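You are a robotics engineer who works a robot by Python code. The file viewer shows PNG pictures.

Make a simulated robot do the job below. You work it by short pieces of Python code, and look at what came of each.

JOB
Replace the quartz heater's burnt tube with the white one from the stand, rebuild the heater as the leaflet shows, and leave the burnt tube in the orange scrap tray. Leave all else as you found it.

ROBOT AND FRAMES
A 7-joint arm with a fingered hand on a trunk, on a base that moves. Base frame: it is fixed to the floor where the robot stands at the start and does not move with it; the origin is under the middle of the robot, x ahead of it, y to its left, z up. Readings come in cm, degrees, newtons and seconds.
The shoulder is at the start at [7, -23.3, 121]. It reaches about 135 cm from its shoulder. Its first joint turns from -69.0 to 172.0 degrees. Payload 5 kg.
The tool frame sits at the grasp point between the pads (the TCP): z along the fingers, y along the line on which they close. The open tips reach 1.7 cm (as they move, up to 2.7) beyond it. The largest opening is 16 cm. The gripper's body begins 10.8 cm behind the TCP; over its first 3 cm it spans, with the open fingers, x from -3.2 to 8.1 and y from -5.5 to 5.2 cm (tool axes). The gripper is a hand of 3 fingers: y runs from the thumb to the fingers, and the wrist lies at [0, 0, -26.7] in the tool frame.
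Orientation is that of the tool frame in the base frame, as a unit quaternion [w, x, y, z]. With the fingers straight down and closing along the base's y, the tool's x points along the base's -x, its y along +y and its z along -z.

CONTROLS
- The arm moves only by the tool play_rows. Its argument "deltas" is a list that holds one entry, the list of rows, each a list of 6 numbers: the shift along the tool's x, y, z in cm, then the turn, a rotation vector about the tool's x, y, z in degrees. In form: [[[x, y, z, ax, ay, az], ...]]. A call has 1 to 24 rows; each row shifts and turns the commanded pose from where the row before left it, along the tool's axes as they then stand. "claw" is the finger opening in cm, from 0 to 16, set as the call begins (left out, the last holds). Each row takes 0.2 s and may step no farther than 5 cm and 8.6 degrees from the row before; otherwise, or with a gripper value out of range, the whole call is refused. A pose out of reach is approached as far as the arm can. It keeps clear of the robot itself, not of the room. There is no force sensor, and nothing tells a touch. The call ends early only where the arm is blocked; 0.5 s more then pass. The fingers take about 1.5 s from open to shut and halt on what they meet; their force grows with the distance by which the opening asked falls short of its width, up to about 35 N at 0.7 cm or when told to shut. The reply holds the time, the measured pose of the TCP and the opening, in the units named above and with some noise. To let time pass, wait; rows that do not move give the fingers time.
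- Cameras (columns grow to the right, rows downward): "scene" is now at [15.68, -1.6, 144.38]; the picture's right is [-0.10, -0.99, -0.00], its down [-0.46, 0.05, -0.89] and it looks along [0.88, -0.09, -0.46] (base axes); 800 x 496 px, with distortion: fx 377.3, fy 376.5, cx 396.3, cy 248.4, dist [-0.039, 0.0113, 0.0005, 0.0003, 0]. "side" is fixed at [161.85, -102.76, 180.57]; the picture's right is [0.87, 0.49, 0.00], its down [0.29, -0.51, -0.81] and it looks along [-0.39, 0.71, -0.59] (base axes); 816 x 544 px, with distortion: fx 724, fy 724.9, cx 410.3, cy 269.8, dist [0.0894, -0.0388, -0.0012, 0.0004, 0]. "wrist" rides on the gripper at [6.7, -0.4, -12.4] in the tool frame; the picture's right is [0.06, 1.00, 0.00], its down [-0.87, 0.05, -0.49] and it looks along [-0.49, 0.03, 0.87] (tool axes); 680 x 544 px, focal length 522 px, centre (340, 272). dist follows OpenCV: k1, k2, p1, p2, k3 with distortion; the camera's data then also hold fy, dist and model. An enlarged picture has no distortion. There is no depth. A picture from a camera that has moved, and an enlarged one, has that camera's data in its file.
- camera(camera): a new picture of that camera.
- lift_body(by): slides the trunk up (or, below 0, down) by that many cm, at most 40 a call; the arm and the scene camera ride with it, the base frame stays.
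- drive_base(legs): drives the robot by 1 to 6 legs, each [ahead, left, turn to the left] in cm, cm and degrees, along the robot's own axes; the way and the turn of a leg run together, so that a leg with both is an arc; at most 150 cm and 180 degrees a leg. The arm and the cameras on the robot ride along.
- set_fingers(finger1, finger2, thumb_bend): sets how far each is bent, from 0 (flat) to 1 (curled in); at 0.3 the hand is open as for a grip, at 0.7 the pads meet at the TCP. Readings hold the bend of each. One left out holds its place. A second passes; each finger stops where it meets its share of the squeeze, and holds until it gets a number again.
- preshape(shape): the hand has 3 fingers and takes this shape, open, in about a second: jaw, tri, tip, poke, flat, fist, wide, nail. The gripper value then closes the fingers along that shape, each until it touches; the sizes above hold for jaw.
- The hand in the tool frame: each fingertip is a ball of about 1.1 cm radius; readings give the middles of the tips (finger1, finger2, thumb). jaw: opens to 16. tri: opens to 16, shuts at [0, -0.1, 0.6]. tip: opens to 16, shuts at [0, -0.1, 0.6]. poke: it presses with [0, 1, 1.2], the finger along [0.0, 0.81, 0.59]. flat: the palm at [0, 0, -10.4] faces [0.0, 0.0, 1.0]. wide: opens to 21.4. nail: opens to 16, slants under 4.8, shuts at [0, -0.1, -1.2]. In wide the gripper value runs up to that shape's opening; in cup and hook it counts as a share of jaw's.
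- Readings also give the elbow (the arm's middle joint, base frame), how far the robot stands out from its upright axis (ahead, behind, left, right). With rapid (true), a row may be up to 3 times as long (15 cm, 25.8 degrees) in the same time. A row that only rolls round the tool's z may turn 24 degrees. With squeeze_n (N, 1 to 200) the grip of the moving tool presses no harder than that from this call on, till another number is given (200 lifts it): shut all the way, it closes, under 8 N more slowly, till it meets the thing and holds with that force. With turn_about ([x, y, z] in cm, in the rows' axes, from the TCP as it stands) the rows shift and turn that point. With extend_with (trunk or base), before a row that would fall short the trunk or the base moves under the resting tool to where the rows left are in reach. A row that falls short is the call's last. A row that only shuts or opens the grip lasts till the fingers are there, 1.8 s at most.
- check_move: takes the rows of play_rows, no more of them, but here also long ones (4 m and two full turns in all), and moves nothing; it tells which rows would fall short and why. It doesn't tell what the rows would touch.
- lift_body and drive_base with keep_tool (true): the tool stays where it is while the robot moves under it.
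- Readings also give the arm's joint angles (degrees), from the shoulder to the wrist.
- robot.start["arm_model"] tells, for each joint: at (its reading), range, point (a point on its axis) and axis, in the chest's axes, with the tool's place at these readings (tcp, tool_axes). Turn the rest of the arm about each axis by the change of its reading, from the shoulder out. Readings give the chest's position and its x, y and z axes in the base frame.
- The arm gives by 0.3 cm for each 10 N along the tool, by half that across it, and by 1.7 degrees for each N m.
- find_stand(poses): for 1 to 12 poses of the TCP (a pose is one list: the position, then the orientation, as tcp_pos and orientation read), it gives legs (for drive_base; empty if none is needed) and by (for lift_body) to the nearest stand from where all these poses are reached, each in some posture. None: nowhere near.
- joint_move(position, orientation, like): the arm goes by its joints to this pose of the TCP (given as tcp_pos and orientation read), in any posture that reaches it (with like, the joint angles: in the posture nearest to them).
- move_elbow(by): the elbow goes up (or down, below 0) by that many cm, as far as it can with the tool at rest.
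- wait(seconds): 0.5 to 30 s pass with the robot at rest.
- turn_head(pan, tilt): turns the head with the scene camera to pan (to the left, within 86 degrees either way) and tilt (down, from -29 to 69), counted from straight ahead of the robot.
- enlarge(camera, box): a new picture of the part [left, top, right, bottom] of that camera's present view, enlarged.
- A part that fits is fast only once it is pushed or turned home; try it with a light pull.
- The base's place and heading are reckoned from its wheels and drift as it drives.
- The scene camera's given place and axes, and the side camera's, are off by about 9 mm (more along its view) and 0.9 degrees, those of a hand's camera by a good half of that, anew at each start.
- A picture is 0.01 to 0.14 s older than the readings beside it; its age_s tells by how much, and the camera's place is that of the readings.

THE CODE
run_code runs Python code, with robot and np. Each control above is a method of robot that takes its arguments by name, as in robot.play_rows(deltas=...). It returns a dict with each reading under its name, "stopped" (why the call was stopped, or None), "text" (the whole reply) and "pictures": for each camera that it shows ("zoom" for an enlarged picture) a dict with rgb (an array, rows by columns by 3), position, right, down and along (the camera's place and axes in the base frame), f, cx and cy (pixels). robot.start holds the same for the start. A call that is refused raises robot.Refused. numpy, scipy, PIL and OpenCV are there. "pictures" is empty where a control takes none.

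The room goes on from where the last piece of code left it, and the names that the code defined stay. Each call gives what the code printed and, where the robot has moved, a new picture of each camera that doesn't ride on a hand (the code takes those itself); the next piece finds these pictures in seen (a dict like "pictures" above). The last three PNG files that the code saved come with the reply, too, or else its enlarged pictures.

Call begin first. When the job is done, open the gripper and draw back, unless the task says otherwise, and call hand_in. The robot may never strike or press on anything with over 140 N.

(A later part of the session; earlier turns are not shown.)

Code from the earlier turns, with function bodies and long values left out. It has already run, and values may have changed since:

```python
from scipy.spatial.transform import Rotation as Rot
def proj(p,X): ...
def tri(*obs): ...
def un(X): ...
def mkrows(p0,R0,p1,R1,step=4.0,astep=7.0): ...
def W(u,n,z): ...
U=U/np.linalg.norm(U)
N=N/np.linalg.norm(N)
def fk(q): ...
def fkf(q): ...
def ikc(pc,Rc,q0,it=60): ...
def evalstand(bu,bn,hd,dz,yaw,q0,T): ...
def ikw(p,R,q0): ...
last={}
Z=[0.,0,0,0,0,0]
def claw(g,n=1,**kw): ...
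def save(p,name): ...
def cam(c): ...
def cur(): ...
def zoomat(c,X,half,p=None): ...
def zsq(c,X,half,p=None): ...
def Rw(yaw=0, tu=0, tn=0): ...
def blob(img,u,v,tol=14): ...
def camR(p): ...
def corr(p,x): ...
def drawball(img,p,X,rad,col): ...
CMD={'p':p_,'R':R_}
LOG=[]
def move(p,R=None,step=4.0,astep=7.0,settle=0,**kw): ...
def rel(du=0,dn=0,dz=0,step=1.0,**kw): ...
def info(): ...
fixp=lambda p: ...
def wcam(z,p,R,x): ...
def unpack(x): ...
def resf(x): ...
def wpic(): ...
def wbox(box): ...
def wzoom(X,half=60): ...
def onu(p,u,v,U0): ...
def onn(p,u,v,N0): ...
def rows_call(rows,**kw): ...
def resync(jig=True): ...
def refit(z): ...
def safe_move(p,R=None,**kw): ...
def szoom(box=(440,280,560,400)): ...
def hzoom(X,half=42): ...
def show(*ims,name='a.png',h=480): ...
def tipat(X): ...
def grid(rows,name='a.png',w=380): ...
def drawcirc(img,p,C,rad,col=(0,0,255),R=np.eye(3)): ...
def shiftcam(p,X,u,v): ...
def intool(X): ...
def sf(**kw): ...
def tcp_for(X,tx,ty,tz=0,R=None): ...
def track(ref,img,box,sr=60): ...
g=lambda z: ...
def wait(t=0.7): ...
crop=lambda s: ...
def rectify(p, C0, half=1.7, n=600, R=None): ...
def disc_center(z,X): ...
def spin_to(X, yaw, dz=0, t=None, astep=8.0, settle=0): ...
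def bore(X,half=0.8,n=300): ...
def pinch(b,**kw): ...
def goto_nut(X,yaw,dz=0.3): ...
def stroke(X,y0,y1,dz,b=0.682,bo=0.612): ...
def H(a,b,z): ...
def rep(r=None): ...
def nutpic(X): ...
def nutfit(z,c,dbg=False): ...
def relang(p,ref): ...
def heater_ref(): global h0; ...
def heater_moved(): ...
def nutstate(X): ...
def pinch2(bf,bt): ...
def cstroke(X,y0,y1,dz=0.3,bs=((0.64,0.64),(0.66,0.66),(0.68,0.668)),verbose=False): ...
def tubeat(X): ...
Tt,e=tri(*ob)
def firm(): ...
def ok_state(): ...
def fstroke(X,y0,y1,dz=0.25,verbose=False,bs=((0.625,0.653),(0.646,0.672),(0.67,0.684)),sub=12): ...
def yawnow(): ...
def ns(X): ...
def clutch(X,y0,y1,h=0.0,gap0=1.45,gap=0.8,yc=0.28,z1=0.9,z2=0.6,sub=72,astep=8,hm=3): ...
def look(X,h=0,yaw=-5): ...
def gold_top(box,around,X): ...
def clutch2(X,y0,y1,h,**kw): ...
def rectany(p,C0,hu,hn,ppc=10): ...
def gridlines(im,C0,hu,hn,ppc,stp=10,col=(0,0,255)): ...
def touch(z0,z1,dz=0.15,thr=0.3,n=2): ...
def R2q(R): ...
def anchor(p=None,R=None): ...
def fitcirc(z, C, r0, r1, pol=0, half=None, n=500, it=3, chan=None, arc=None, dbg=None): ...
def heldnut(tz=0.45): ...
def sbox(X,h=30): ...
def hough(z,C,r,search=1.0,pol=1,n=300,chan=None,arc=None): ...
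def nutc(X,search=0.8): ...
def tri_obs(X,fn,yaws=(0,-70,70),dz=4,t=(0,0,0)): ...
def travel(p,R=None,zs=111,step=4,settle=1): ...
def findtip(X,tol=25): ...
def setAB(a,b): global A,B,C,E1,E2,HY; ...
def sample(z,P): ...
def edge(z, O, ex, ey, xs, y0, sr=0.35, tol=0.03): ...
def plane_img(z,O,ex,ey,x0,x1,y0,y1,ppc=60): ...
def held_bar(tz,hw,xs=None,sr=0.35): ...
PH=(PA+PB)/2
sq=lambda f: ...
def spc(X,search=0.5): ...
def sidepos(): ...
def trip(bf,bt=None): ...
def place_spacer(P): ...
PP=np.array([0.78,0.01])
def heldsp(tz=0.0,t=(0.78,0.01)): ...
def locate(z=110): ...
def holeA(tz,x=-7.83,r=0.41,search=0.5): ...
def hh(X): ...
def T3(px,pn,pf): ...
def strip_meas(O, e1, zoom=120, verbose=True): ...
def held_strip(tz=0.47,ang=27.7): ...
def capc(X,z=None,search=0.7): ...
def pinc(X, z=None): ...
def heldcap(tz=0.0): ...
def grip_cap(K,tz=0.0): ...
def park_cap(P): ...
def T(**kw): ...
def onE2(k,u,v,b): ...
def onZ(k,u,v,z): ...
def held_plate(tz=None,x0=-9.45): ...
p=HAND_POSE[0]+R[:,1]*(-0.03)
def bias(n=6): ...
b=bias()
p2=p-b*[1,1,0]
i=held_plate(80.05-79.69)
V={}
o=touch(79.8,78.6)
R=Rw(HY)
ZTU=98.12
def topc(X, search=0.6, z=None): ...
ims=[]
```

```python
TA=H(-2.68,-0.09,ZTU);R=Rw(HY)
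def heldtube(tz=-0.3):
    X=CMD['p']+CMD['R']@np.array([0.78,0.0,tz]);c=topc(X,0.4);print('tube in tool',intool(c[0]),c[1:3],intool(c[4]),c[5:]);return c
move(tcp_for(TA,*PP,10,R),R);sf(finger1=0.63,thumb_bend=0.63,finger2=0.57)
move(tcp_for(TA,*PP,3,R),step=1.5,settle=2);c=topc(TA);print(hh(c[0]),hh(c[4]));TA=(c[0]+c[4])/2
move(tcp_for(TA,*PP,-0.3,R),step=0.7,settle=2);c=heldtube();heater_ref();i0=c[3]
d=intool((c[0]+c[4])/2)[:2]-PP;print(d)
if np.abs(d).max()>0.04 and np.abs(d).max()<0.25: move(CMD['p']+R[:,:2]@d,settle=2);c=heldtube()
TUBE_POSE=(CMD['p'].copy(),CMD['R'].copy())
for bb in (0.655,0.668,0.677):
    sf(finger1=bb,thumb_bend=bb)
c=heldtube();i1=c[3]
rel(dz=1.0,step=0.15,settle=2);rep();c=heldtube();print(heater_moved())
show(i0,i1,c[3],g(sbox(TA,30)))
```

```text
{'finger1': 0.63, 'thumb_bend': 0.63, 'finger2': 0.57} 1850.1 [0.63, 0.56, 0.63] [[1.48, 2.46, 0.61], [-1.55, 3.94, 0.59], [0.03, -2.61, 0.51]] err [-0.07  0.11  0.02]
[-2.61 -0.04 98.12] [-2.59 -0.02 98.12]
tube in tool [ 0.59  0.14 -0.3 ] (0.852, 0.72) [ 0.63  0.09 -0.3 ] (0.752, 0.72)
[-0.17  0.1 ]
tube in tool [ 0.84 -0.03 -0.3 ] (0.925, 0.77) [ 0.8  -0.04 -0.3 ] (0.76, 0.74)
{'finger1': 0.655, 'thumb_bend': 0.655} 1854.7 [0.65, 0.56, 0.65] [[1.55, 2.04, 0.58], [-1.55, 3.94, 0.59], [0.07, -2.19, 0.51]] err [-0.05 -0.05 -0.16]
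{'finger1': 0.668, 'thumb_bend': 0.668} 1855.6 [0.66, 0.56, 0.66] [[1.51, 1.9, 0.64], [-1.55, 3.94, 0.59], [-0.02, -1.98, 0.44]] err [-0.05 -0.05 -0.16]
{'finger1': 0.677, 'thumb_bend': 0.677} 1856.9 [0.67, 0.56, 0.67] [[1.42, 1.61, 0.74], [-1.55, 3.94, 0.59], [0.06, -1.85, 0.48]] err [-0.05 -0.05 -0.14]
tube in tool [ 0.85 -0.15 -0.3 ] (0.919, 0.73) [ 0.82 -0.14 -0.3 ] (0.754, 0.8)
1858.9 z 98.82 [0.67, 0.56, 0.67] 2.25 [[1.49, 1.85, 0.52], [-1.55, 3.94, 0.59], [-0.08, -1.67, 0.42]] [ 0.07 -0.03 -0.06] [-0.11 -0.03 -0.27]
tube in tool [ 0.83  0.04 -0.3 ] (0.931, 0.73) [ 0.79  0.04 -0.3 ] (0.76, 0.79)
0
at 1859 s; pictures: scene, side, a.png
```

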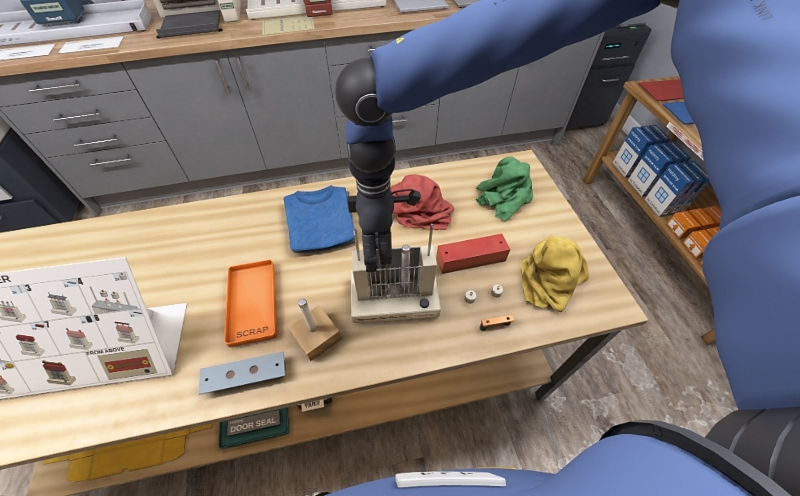

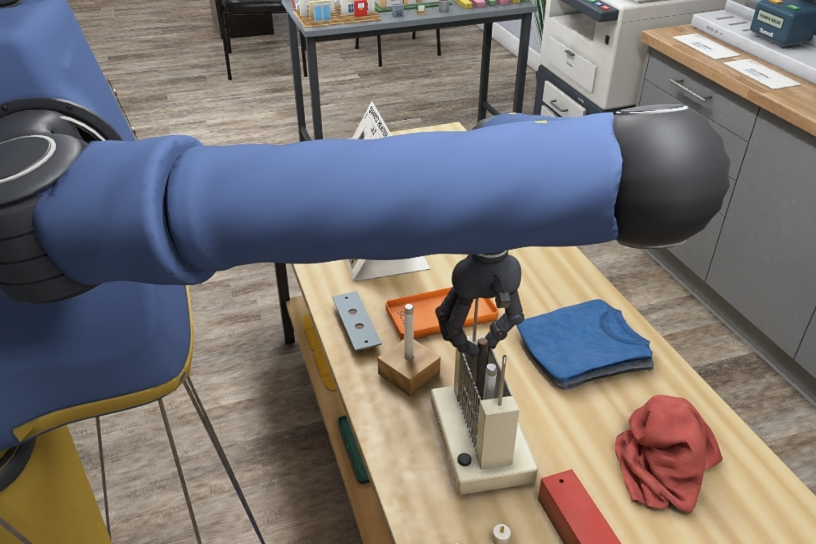

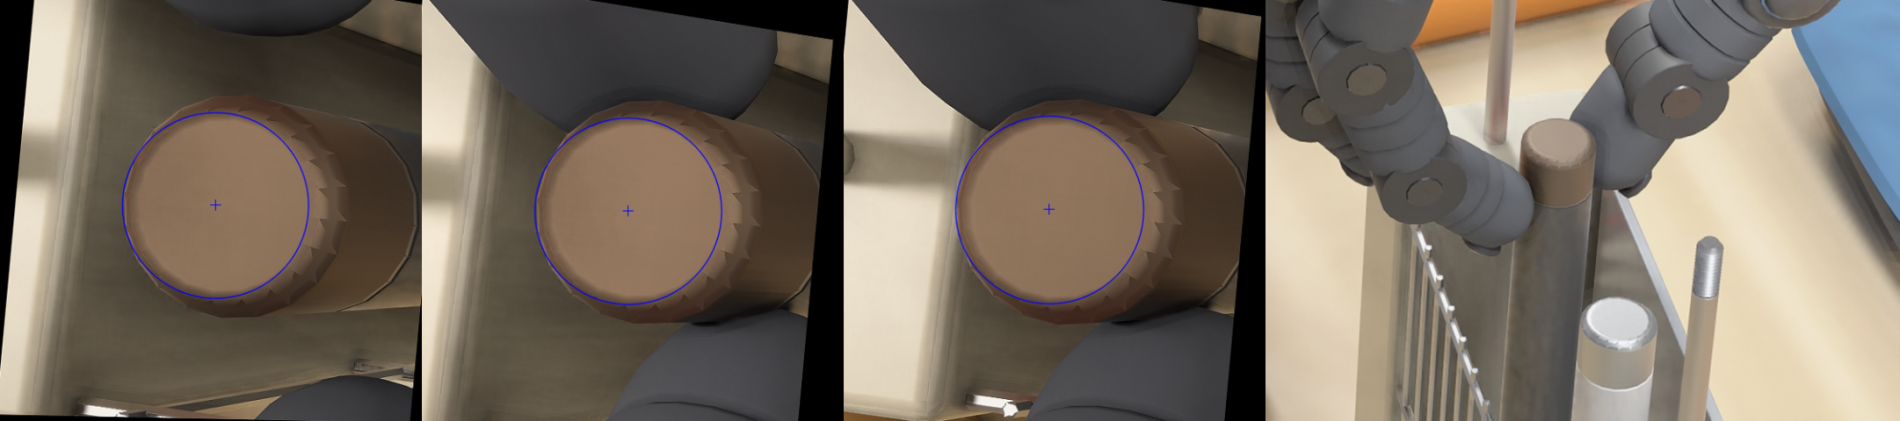

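```python
wait(3);c=heldtube();rep()
rel(dz=3,step=0.3,settle=2);c=heldtube();i0=g(hzoom(H(0,0,90),45))
rel(dz=12.5,step=0.7,settle=3);c=heldtube();rep();print(heater_moved())
show(i0,g(hzoom(H(0,0,100),75)),g(sbox(H(-2.6,0,103),70)))
```

```text
tube in tool [ 0.82  0.04 -0.3 ] (0.929, 0.77) [ 0.79  0.02 -0.3 ] (0.755, 0.81)
1861.9 z 98.82 [0.67, 0.56, 0.67] 2.25 [[1.49, 1.85, 0.52], [-1.55, 3.94, 0.59], [-0.08, -1.67, 0.42]] [ 0.07 -0.03 -0.06] [-0.11 -0.03 -0.27]
tube in tool [ 0.81  0.03 -0.3 ] (0.922, 0.83) [ 0.78  0.03 -0.3 ] (0.757, 0.83)
tube in tool [ 0.76  0.08 -0.3 ] (0.857, 0.88) [ 0.79  0.05 -0.3 ] (0.767, 0.85)
1868.6 z 114.32 [0.67, 0.56, 0.67] 2.25 [[1.49, 1.85, 0.52], [-1.55, 3.94, 0.59], [-0.08, -1.67, 0.42]] [ 0.08 -0.01  0.01] [-0.11 -0.03 -0.27]
0
at 1869 s; pictures: scene, side, a.png
```

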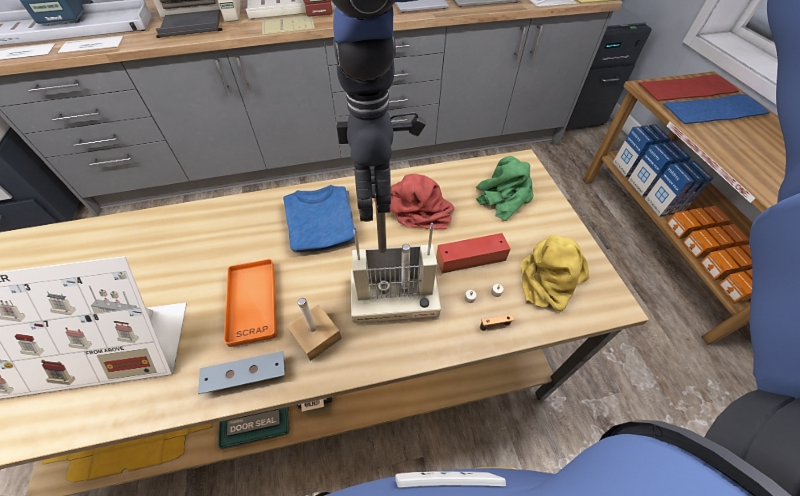

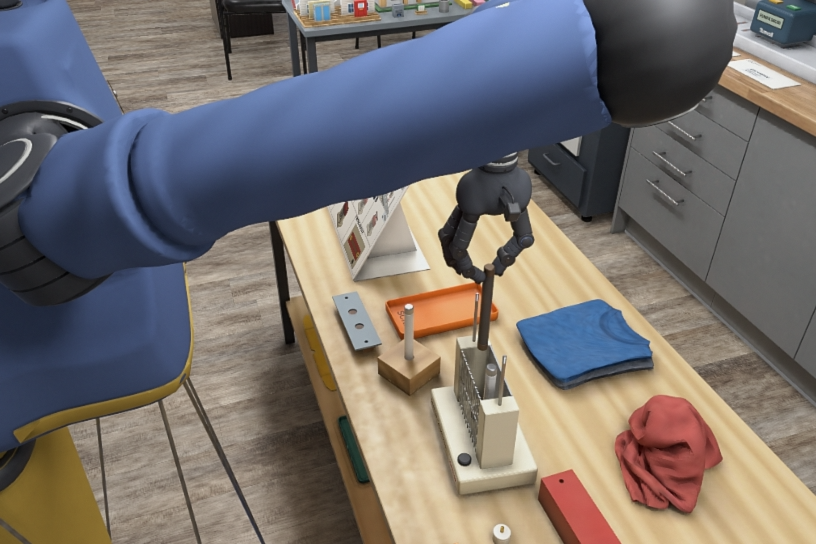

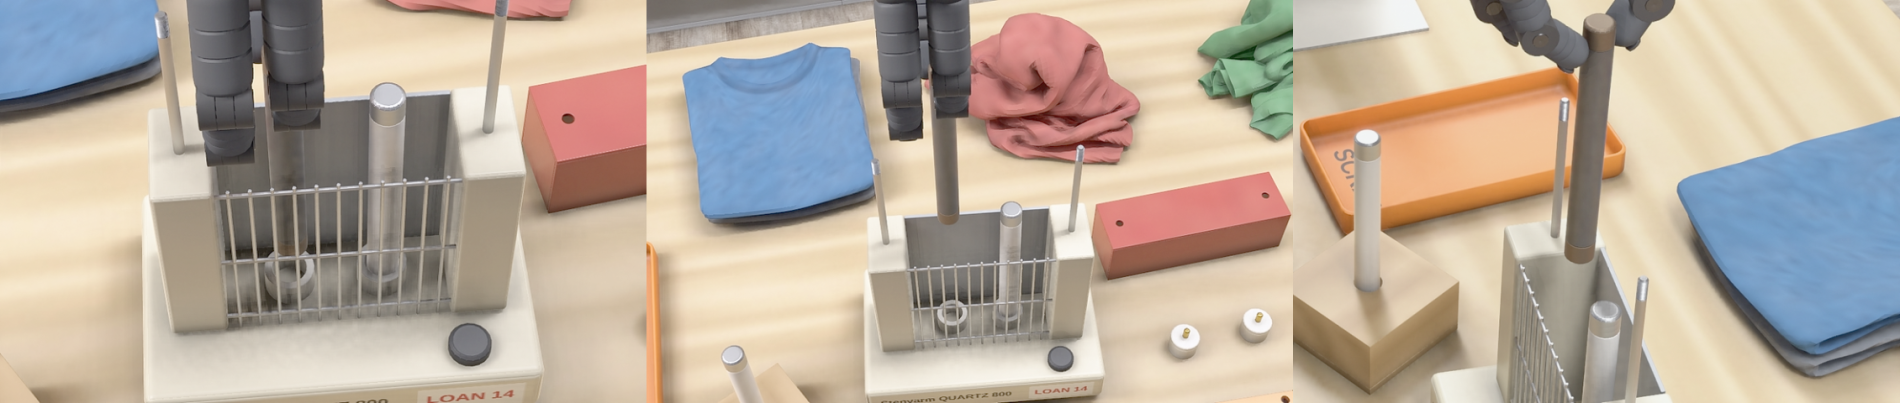

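```python
def smooth(p,R=None,vmax=1.6,amax=0.35,wmax=4.0,settle=1):
    # gentle start and stop
    R=CMD['R'] if R is None else R;p0,R0=CMD['p'].copy(),CMD['R'].copy();p=np.array(p,float)
    L=np.linalg.norm(p-p0);rv=Rot.from_matrix(R0.T@R).as_rotvec();an=np.degrees(np.linalg.norm(rv))
    n=int(np.ceil(max(2,L*np.pi/2/vmax,np.sqrt(L*np.pi**2/2/amax),an*np.pi/2/wmax)));rows=[];pa,Ra=p0,R0
    for i in range(1,n+1):
        s=(1-np.cos(np.pi*i/n))/2;pb=p0+(p-p0)*s;Rb=R0@Rot.from_rotvec(rv*s).as_matrix();rows+=mkrows(pa,Ra,pb,Rb,4.9,8.5);pa,Ra=pb,Rb
    c=robot.check_move(deltas=[mkrows(p0,R0,p,R,6,8)])
    if 'every row is in reach' not in c['text']: raise RuntimeError(c['text'])
    rows+=[Z]*settle
    for i in range(0,len(rows),24): r=rows_call(rows[i:i+24])
    return r
smooth(CMD['p']+7*E2+[0,0,1]);heldtube()
R=Rw(66.5);F0=W(73.7,71.2,77.15)
smooth(np.r_[tcp_for(W(76,80,0),*PP,0,R)[:2],114],R);heldtube()
smooth(np.r_[tcp_for(F0,*PP,0,R)[:2],98.5],settle=3);c=heldtube();rep();print(last['r']['joint angles'])
s=sbox(F0+[0,0,11],62);im=g(s);top=CMD['p']+R@np.array([0.8,0.04,-0.3])
for L in (0,16,17,18): drawcirc(im,s,top-[0,0,L],0.9,(0,0,255))
show(im,g(hzoom(F0+[0,0,8],60)),h=640)
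```

```text
tube in tool [ 0.76  0.08 -0.3 ] (0.855, 0.91) [ 0.8   0.06 -0.3 ] (0.765, 0.77)
tube in tool [ 0.85  0.02 -0.3 ] (0.926, 1.0) [ 0.84 -0.01 -0.3 ] (0.778, 0.86)
tube in tool [ 0.85  0.02 -0.3 ] (0.928, 0.97) [ 0.83  0.01 -0.3 ] (0.772, 0.8)
1883.0 z 98.50 [0.67, 0.56, 0.67] 2.24 [[1.49, 1.85, 0.52], [-1.55, 3.94, 0.59], [-0.08, -1.67, 0.42]] [-0.   -0.03 -0.04] [ 0.25 -0.04 -0.06]
[105.7, -9.0, -117.9, 99.8, -57.8, 10.0, -49.5]
at 1883 s; pictures: scene, side, a.png
```

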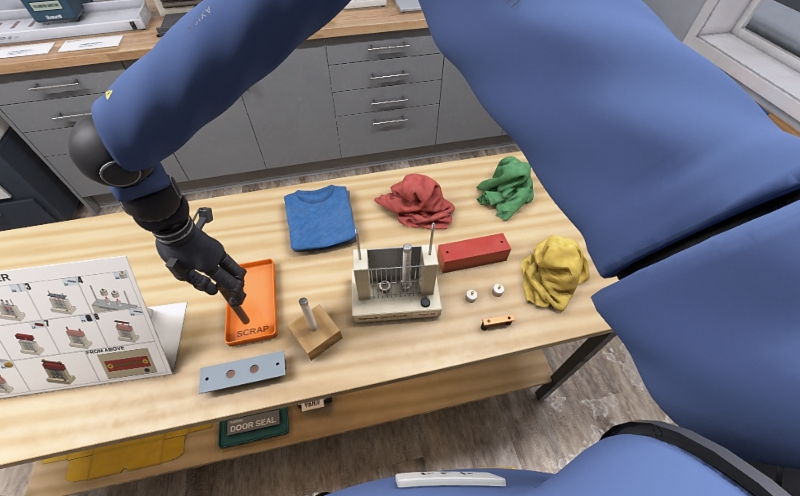

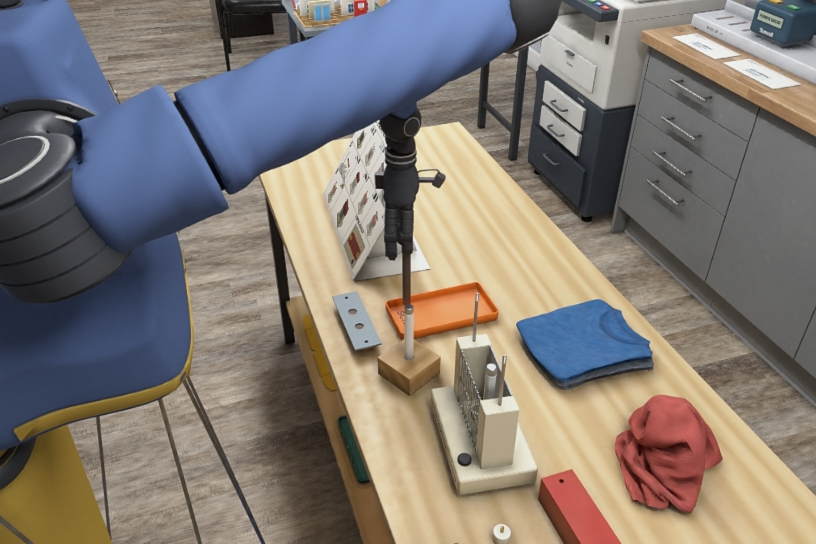

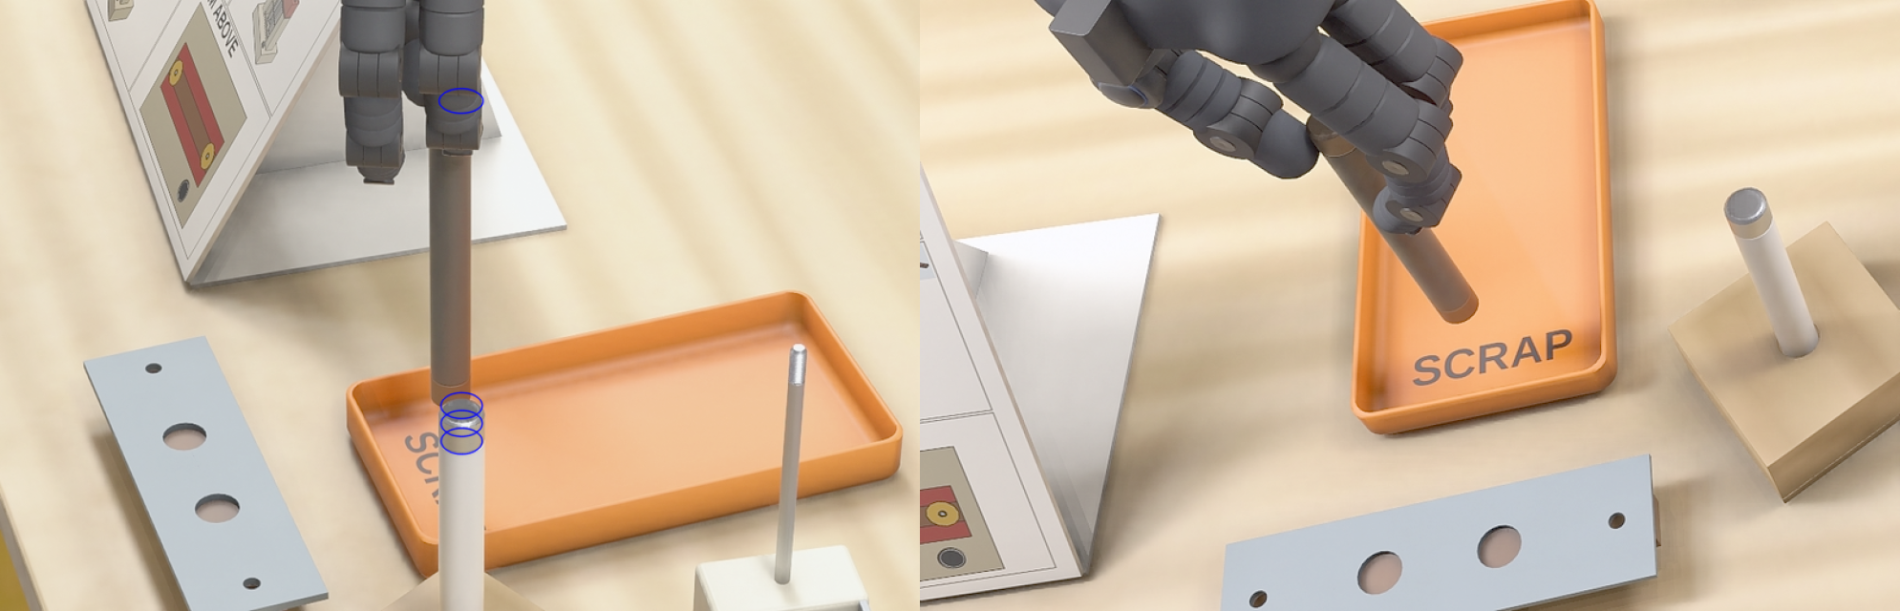

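```python
smooth(np.r_[CMD['p'][:2],95.0]);X=CMD['p']+CMD['R']@np.array([0.8,0.03,-0.3]);zr=wzoom(X,60)
def slip(zr):
    X=CMD['p']+CMD['R']@np.array([0.8,0.03,-0.3]);z=wzoom(X,60);return track(zr,z,(200,120,480,400),50),z
out=[]
for zz in np.arange(94.8,92.2,-0.15):
    move(np.r_[CMD['p'][:2],zz],settle=1);t,z=slip(zr);out.append((round(float(zz),2),round(float(LOG[-1][2]),2),int(t[0]),int(t[1])))
    if abs(t[1])>5 or LOG[-1][2]>0.3: break
print(out);rep();heldtube()
show(zr,z,g(hzoom(F0+[0,0,5],45)))
```

```text
[(94.8, -0.02, 0, 1), (94.65, -0.04, 0, 1), (94.5, -0.08, 0, 1), (94.35, -0.01, 0, 1), (94.2, -0.15, 0, 1), (94.05, -0.07, 0, 0), (93.9, 0.0, 0, 0), (93.75, -0.05, 0, 0), (93.6, -0.12, -1, 8)]
1889.9 z 93.60 [0.67, 0.56, 0.67] 2.24 [[1.52, 1.74, 0.47], [-1.55, 3.94, 0.59], [-0.08, -1.67, 0.42]] [-0.16 -0.08 -0.12] [ 0.    0.   -0.06]
tube in tool [ 0.82  0.01 -0.3 ] (0.933, 0.97) [ 0.8  -0.01 -0.3 ] (0.776, 0.8)
at 1890 s; pictures: scene, side, a.png
```

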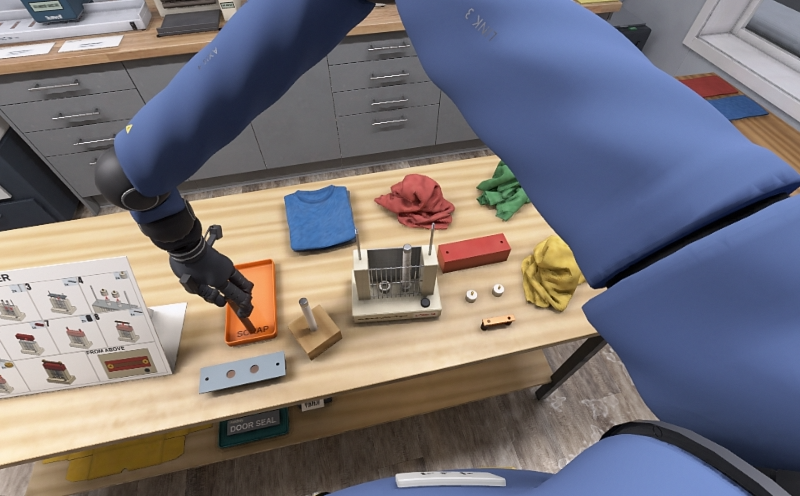

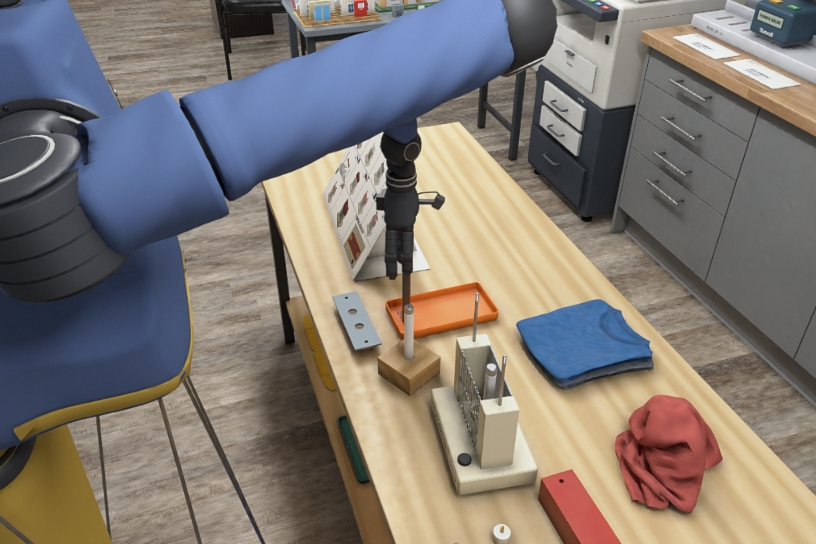

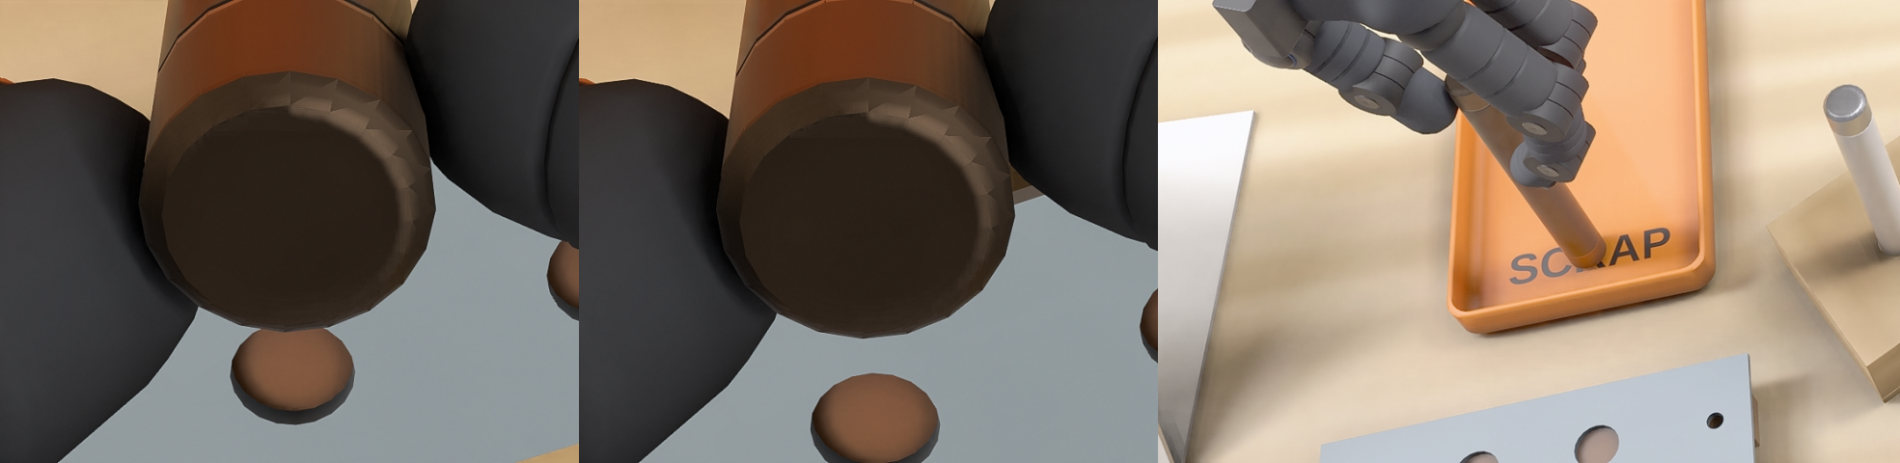

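```python
rel(dz=0.4,step=0.2);rel(dn=-0.7,step=0.2,settle=1);move(np.r_[CMD['p'][:2],93.66],step=0.15,settle=1)
R0=CMD['R'].copy();PL=np.array([0.78,0.03,0.52]);P0=CMD['p']+R0@PL;Lp=P0[2]-77.15;Fe=np.r_[P0[:2],77.15]+0.75*N;print(un(P0),Lp)
def arcpose(th):
    t=np.radians(th);drag=0.3*np.clip((th-22)/25,0,1)
    P=Fe+(-0.75*np.cos(t)+Lp*np.sin(t)+drag)*N+np.array([0,0,0.75*np.sin(t)+Lp*np.cos(t)+0.1*np.clip((th-60)/30,0,1)])
    R=Rot.from_rotvec(-np.radians(min(th,25))*U).as_matrix()@R0;return P-R@PL,R
def arc(t0,t1,st=2.0):
    rows=[];p,R=CMD['p'],CMD['R']
    for th in np.linspace(t0,t1,int(np.ceil(abs(t1-t0)/st))+1)[1:]:
        p1,R1=arcpose(th);rows+=mkrows(p,R,p1,R1);p,R=p1,R1
    c=robot.check_move(deltas=[rows[:24]]);assert 'every row is in reach' in c['text'],c['text']
    rows+=[Z]*2
    for i in range(0,len(rows),24): rows_call(rows[i:i+24])
    rep()
p1,R1=arcpose(87);print(robot.check_move(deltas=[mkrows(CMD['p'],CMD['R'],p1,R1,6,8)])['text'])
TB=W(74,80,84)
arc(0,25);i0=g(sbox(TB,62));w0=g(wzoom(CMD['p'],130))
arc(25,45);i1=g(sbox(TB,62));w1=g(wzoom(CMD['p'],130))
grid([[i0,i1],[w0,w1]],w=700)
```

```text
[73.72 70.49 93.14] 15.990000000000023
would fall short: row 4 (row 4: joint 2, 3 at its end (1 is at the shoulder); short by 0.8 cm and 1.0 degrees; the last pose is in reach with the trunk moved by -5.0 cm; with extend_with the robot looks for a place from which the rows are in reach)
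fingertips at the last pose, as now bent (base frame): [[114.8, 14.0, 78.8], [113.1, 11.1, 80.2], [112.0, 16.6, 78.9]]
1896.1 z 92.73 [0.67, 0.56, 0.67] 2.2 [[1.52, 1.75, 0.44], [-1.55, 3.94, 0.59], [-0.01, -1.6, 0.36]] [ 0.05 -0.   -0.04] [ 0.1  -0.06 -0.05]
1898.6 z 89.76 [0.67, 0.56, 0.67] 2.27 [[1.53, 1.62, 0.68], [-1.55, 3.94, 0.59], [0.03, -1.84, 0.51]] [-0.01  0.15 -0.02] [ 0.1  -0.06 -0.05]
at 1899 s; pictures: scene, side, a.png
```

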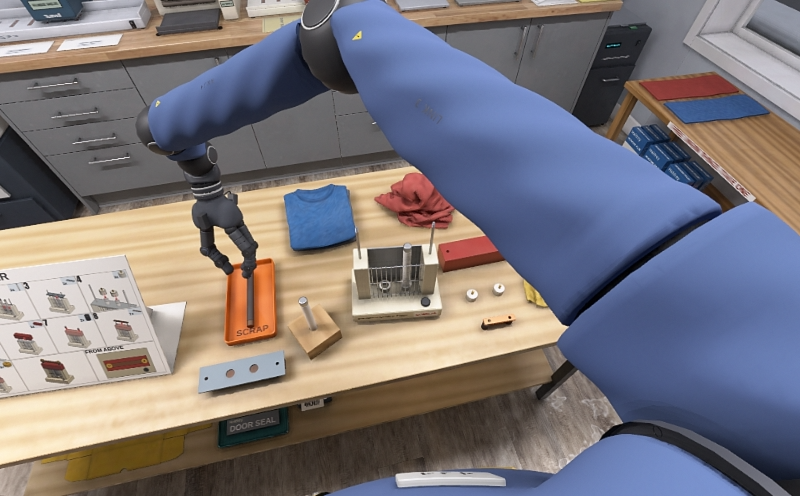

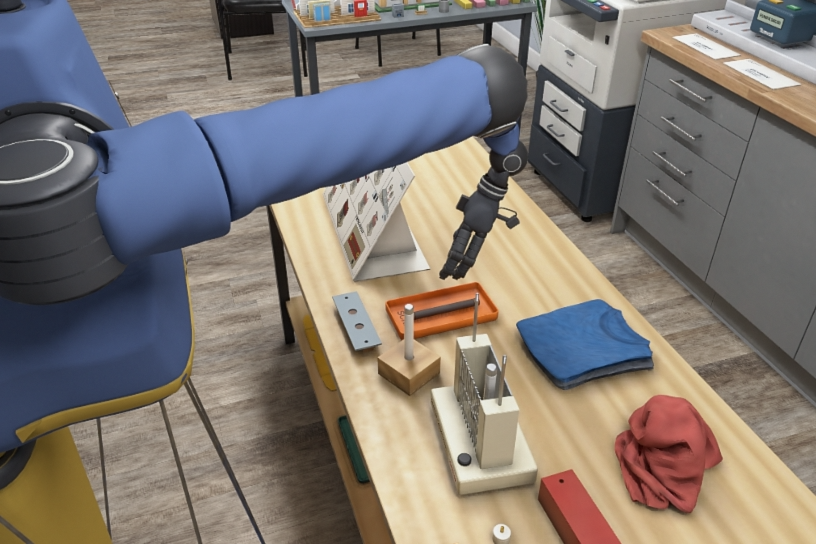

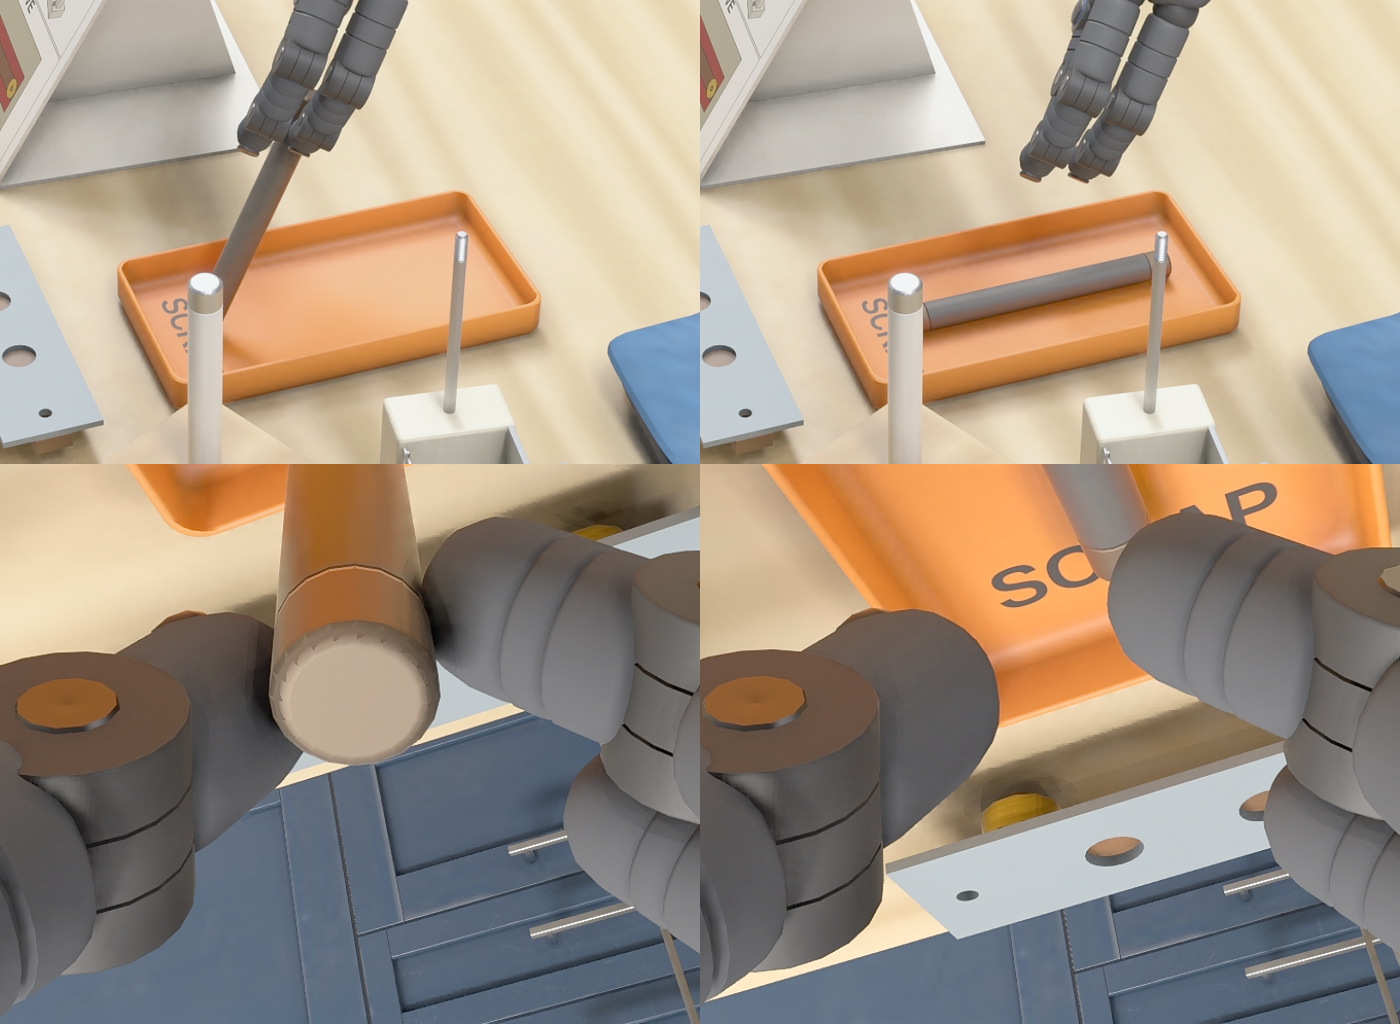

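```python
smooth(CMD['p']+[0,0,4]);claw(9,4)
smooth(W(74,78,96),Rw(60),vmax=3,wmax=7,settle=3)
z=wzoom(W(74,80,78),200);s=sbox(W(74,80,78),45);h=hzoom(W(74,80,78),48)
show(z,g(s),h,h=600)
```

```text
at 1904 s; pictures: scene, side, a.png
```

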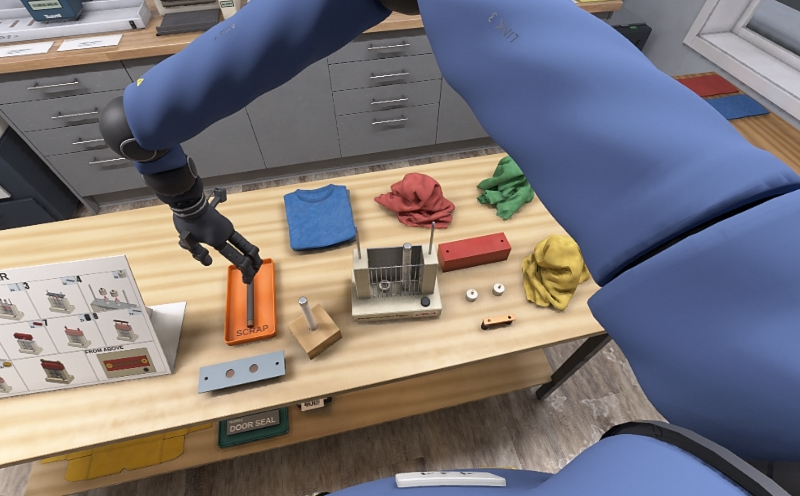

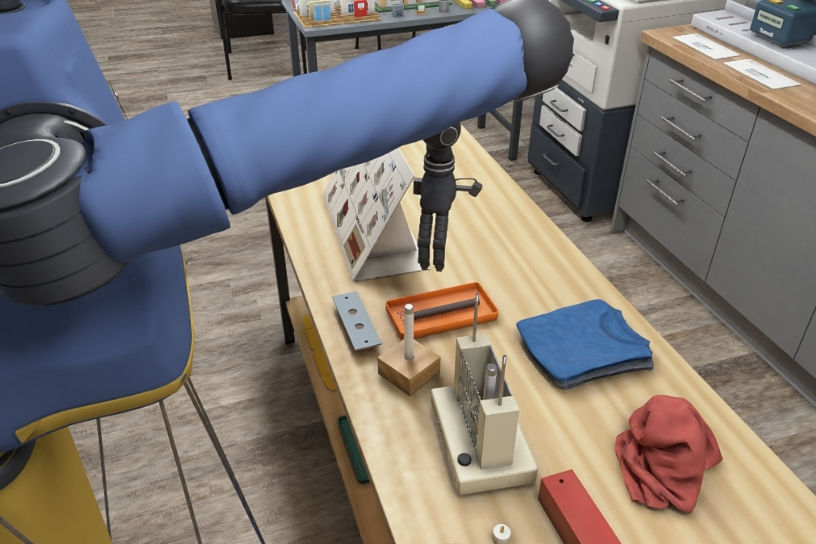

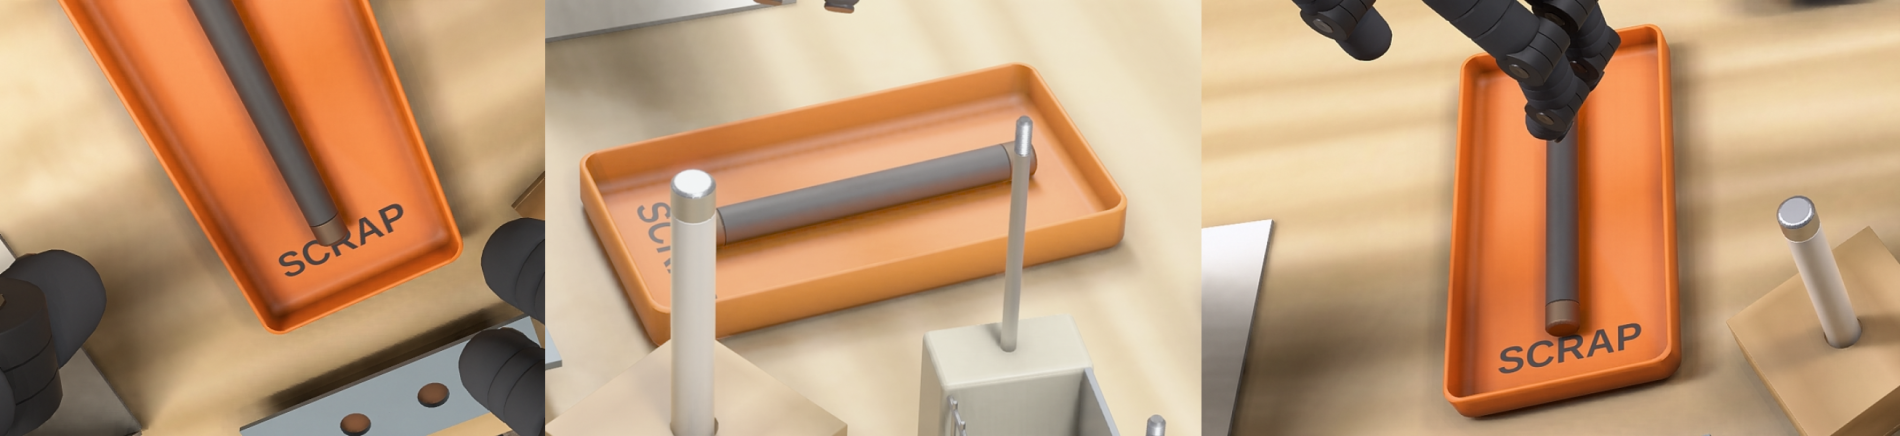

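```python
R=Rw(HY);travel(H(4.3,0,111),R);claw(8,4);anchor();locate()
V={}
for name,a,b,zz,yw in (('x',-6.5,0,108.5,0),('y',-8.5,0,108.5,0),('n',-2.6,-5.5,108.5,90),('f',-2.6,5.5,108.5,-90)):
    move(H(a,b,zz),Rw(HY+yw),settle=3);V[name]=wzoom(H(-2.62,0,82.5),45)
move(H(-2.6,0,110),Rw(HY),settle=1)
grid([[g(V['x']),g(V['y'])],[g(V['n']),g(V['f'])]],w=680)
```

```text
anchor [ 0.01  0.1  -0.12] [-0.11 -0.03 -0.08] [114.9, 36.5, -116.3, 125.0, -70.1, 9.9, 2.8]
A [102.66  74.27 105.46] B [118.07  72.06 105.46] yaw -8.13 len 15.57
at 1930 s; pictures: scene, side, a.png
```

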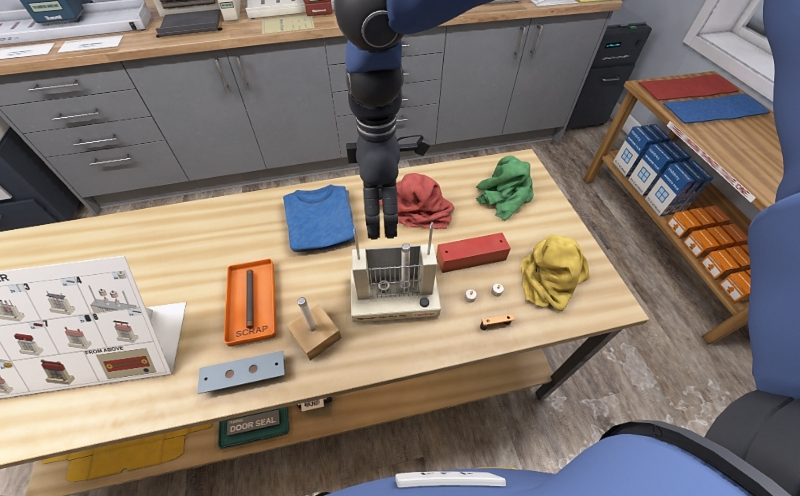

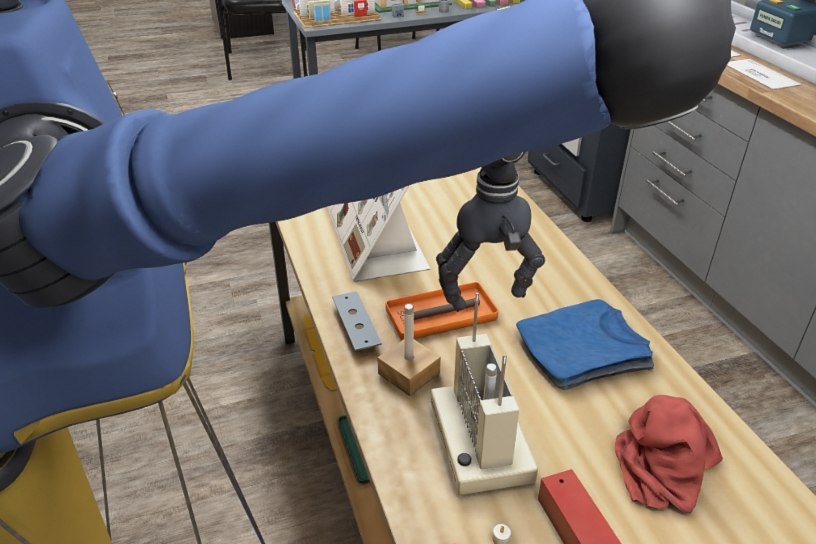

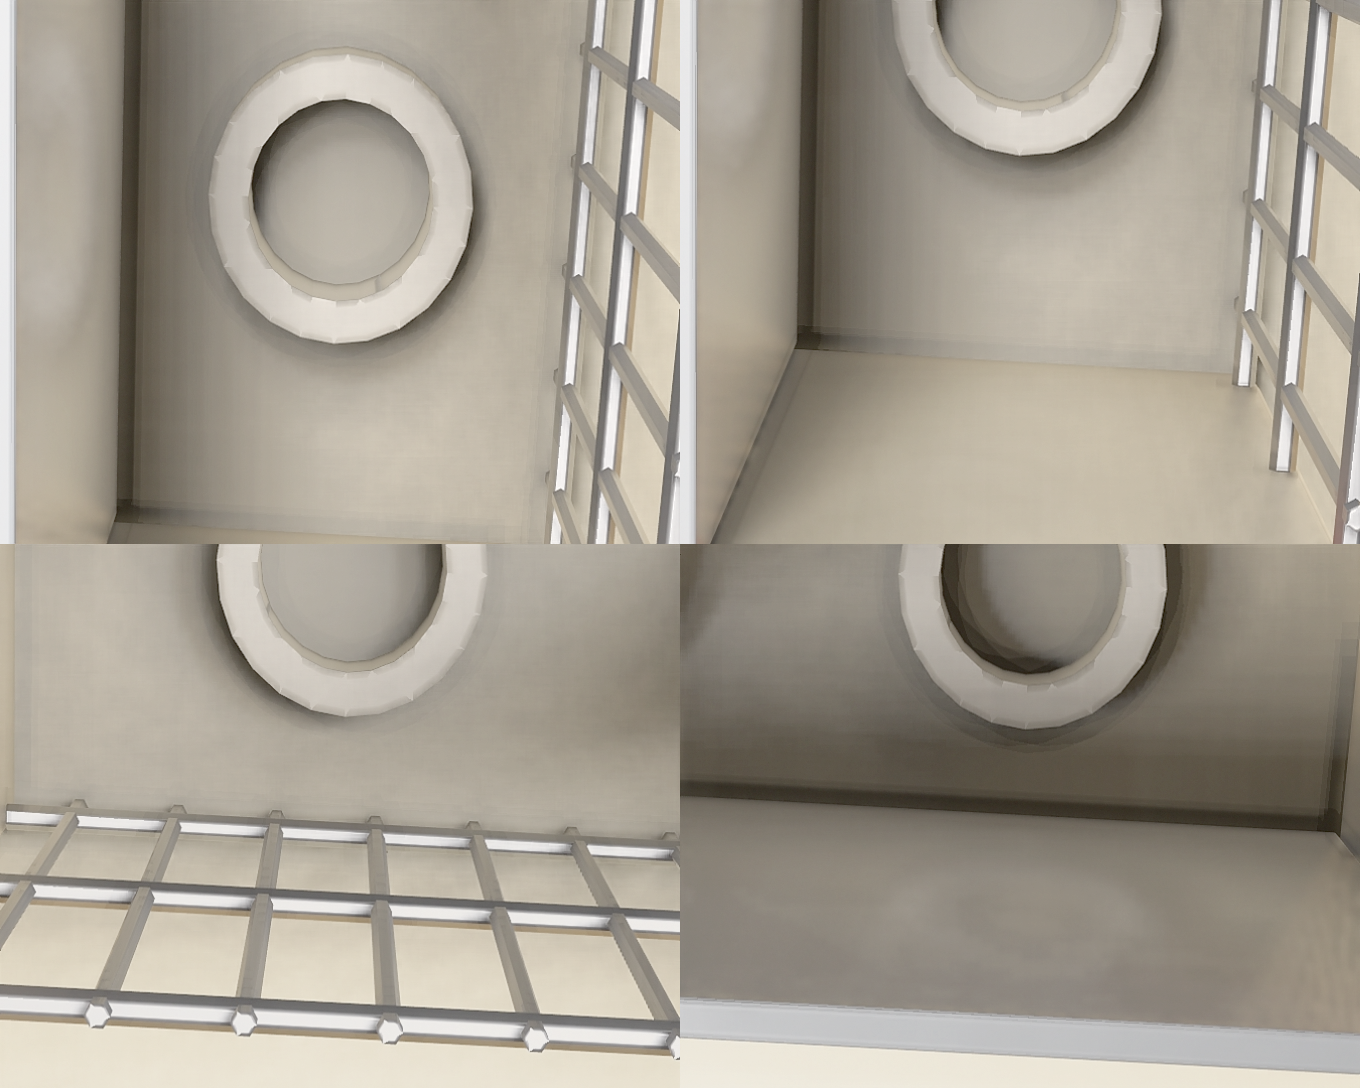

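```python
for zz in (82.5,83.3):
    c=fitcirc(V['x'],H(-2.62,0,zz),1.2,1.6,pol=-1,half=2);c2=fitcirc(V['x'],c[0],0.85,1.15,pol=1,half=2);print(zz,hh(c[0]),c[1:3],hh(c2[0]),c2[1:3])
i0=c2[3]
R=Rw(HY);TW=Tt+[0,0,0.08]
sf(finger1=0.62,thumb_bend=0.62,finger2=0.57)
travel(tcp_for(TW,*PP,6,R),R,settle=2);anchor()
c=topc(TW,0.8);print(un(c[0]),c[1:3],un(c[4]),c[5:]);TW=c[4]
obs=[]
for yw in (-60,60,0):
    Rr=Rw(HY+yw);move(tcp_for(TW,*PP,4,Rr),Rr,settle=3);c=topc(TW);print(yw,un(c[0]),c[1:3],un(c[4]),c[5:]);obs.append((last['z'],*proj(last['z'],c[4])))
P,res=tri(*obs);print(un(P),res)
show(i0,c[3],g(sbox(TW-[0,0,8],55)))
```

```text
82.5 [-2.62 -0.01 82.5 ] (1.41, 1.0) [-2.61 -0.02 82.5 ] (0.983, 0.81)
83.3 [-2.55 -0.   83.3 ] (1.379, 1.0) [-2.55  0.01 83.3 ] (0.967, 0.82)
{'finger1': 0.62, 'thumb_bend': 0.62, 'finger2': 0.57} 1931.1 [0.62, 0.56, 0.62] [[1.59, 2.74, 0.75], [-1.51, 3.89, 0.58], [0.07, -2.75, 0.46]] err [-0.01  0.06  0.1 ]
anchor [0.03 0.14 0.08] [-0.14  0.08  0.02] [104.9, 6.9, -115.3, 117.2, -62.6, 2.9, 24.9]
[89.24 66.6  94.21] (0.918, 0.7) [89.14 66.61 94.21] (0.71, 0.92)
-60 [89.24 66.69 94.21] (0.902, 1.0) [89.25 66.65 94.21] (0.7, 0.86)
60 [89.22 66.5  94.21] (0.824, 0.86) [89.18 66.55 94.21] (0.76, 0.77)
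0 [89.19 66.63 94.21] (0.92, 0.62) [89.11 66.65 94.21] (0.71, 0.94)
[89.23 66.61 94.39] [0.06, 0.01, 0.05]
at 1947 s; pictures: scene, side, a.png
```

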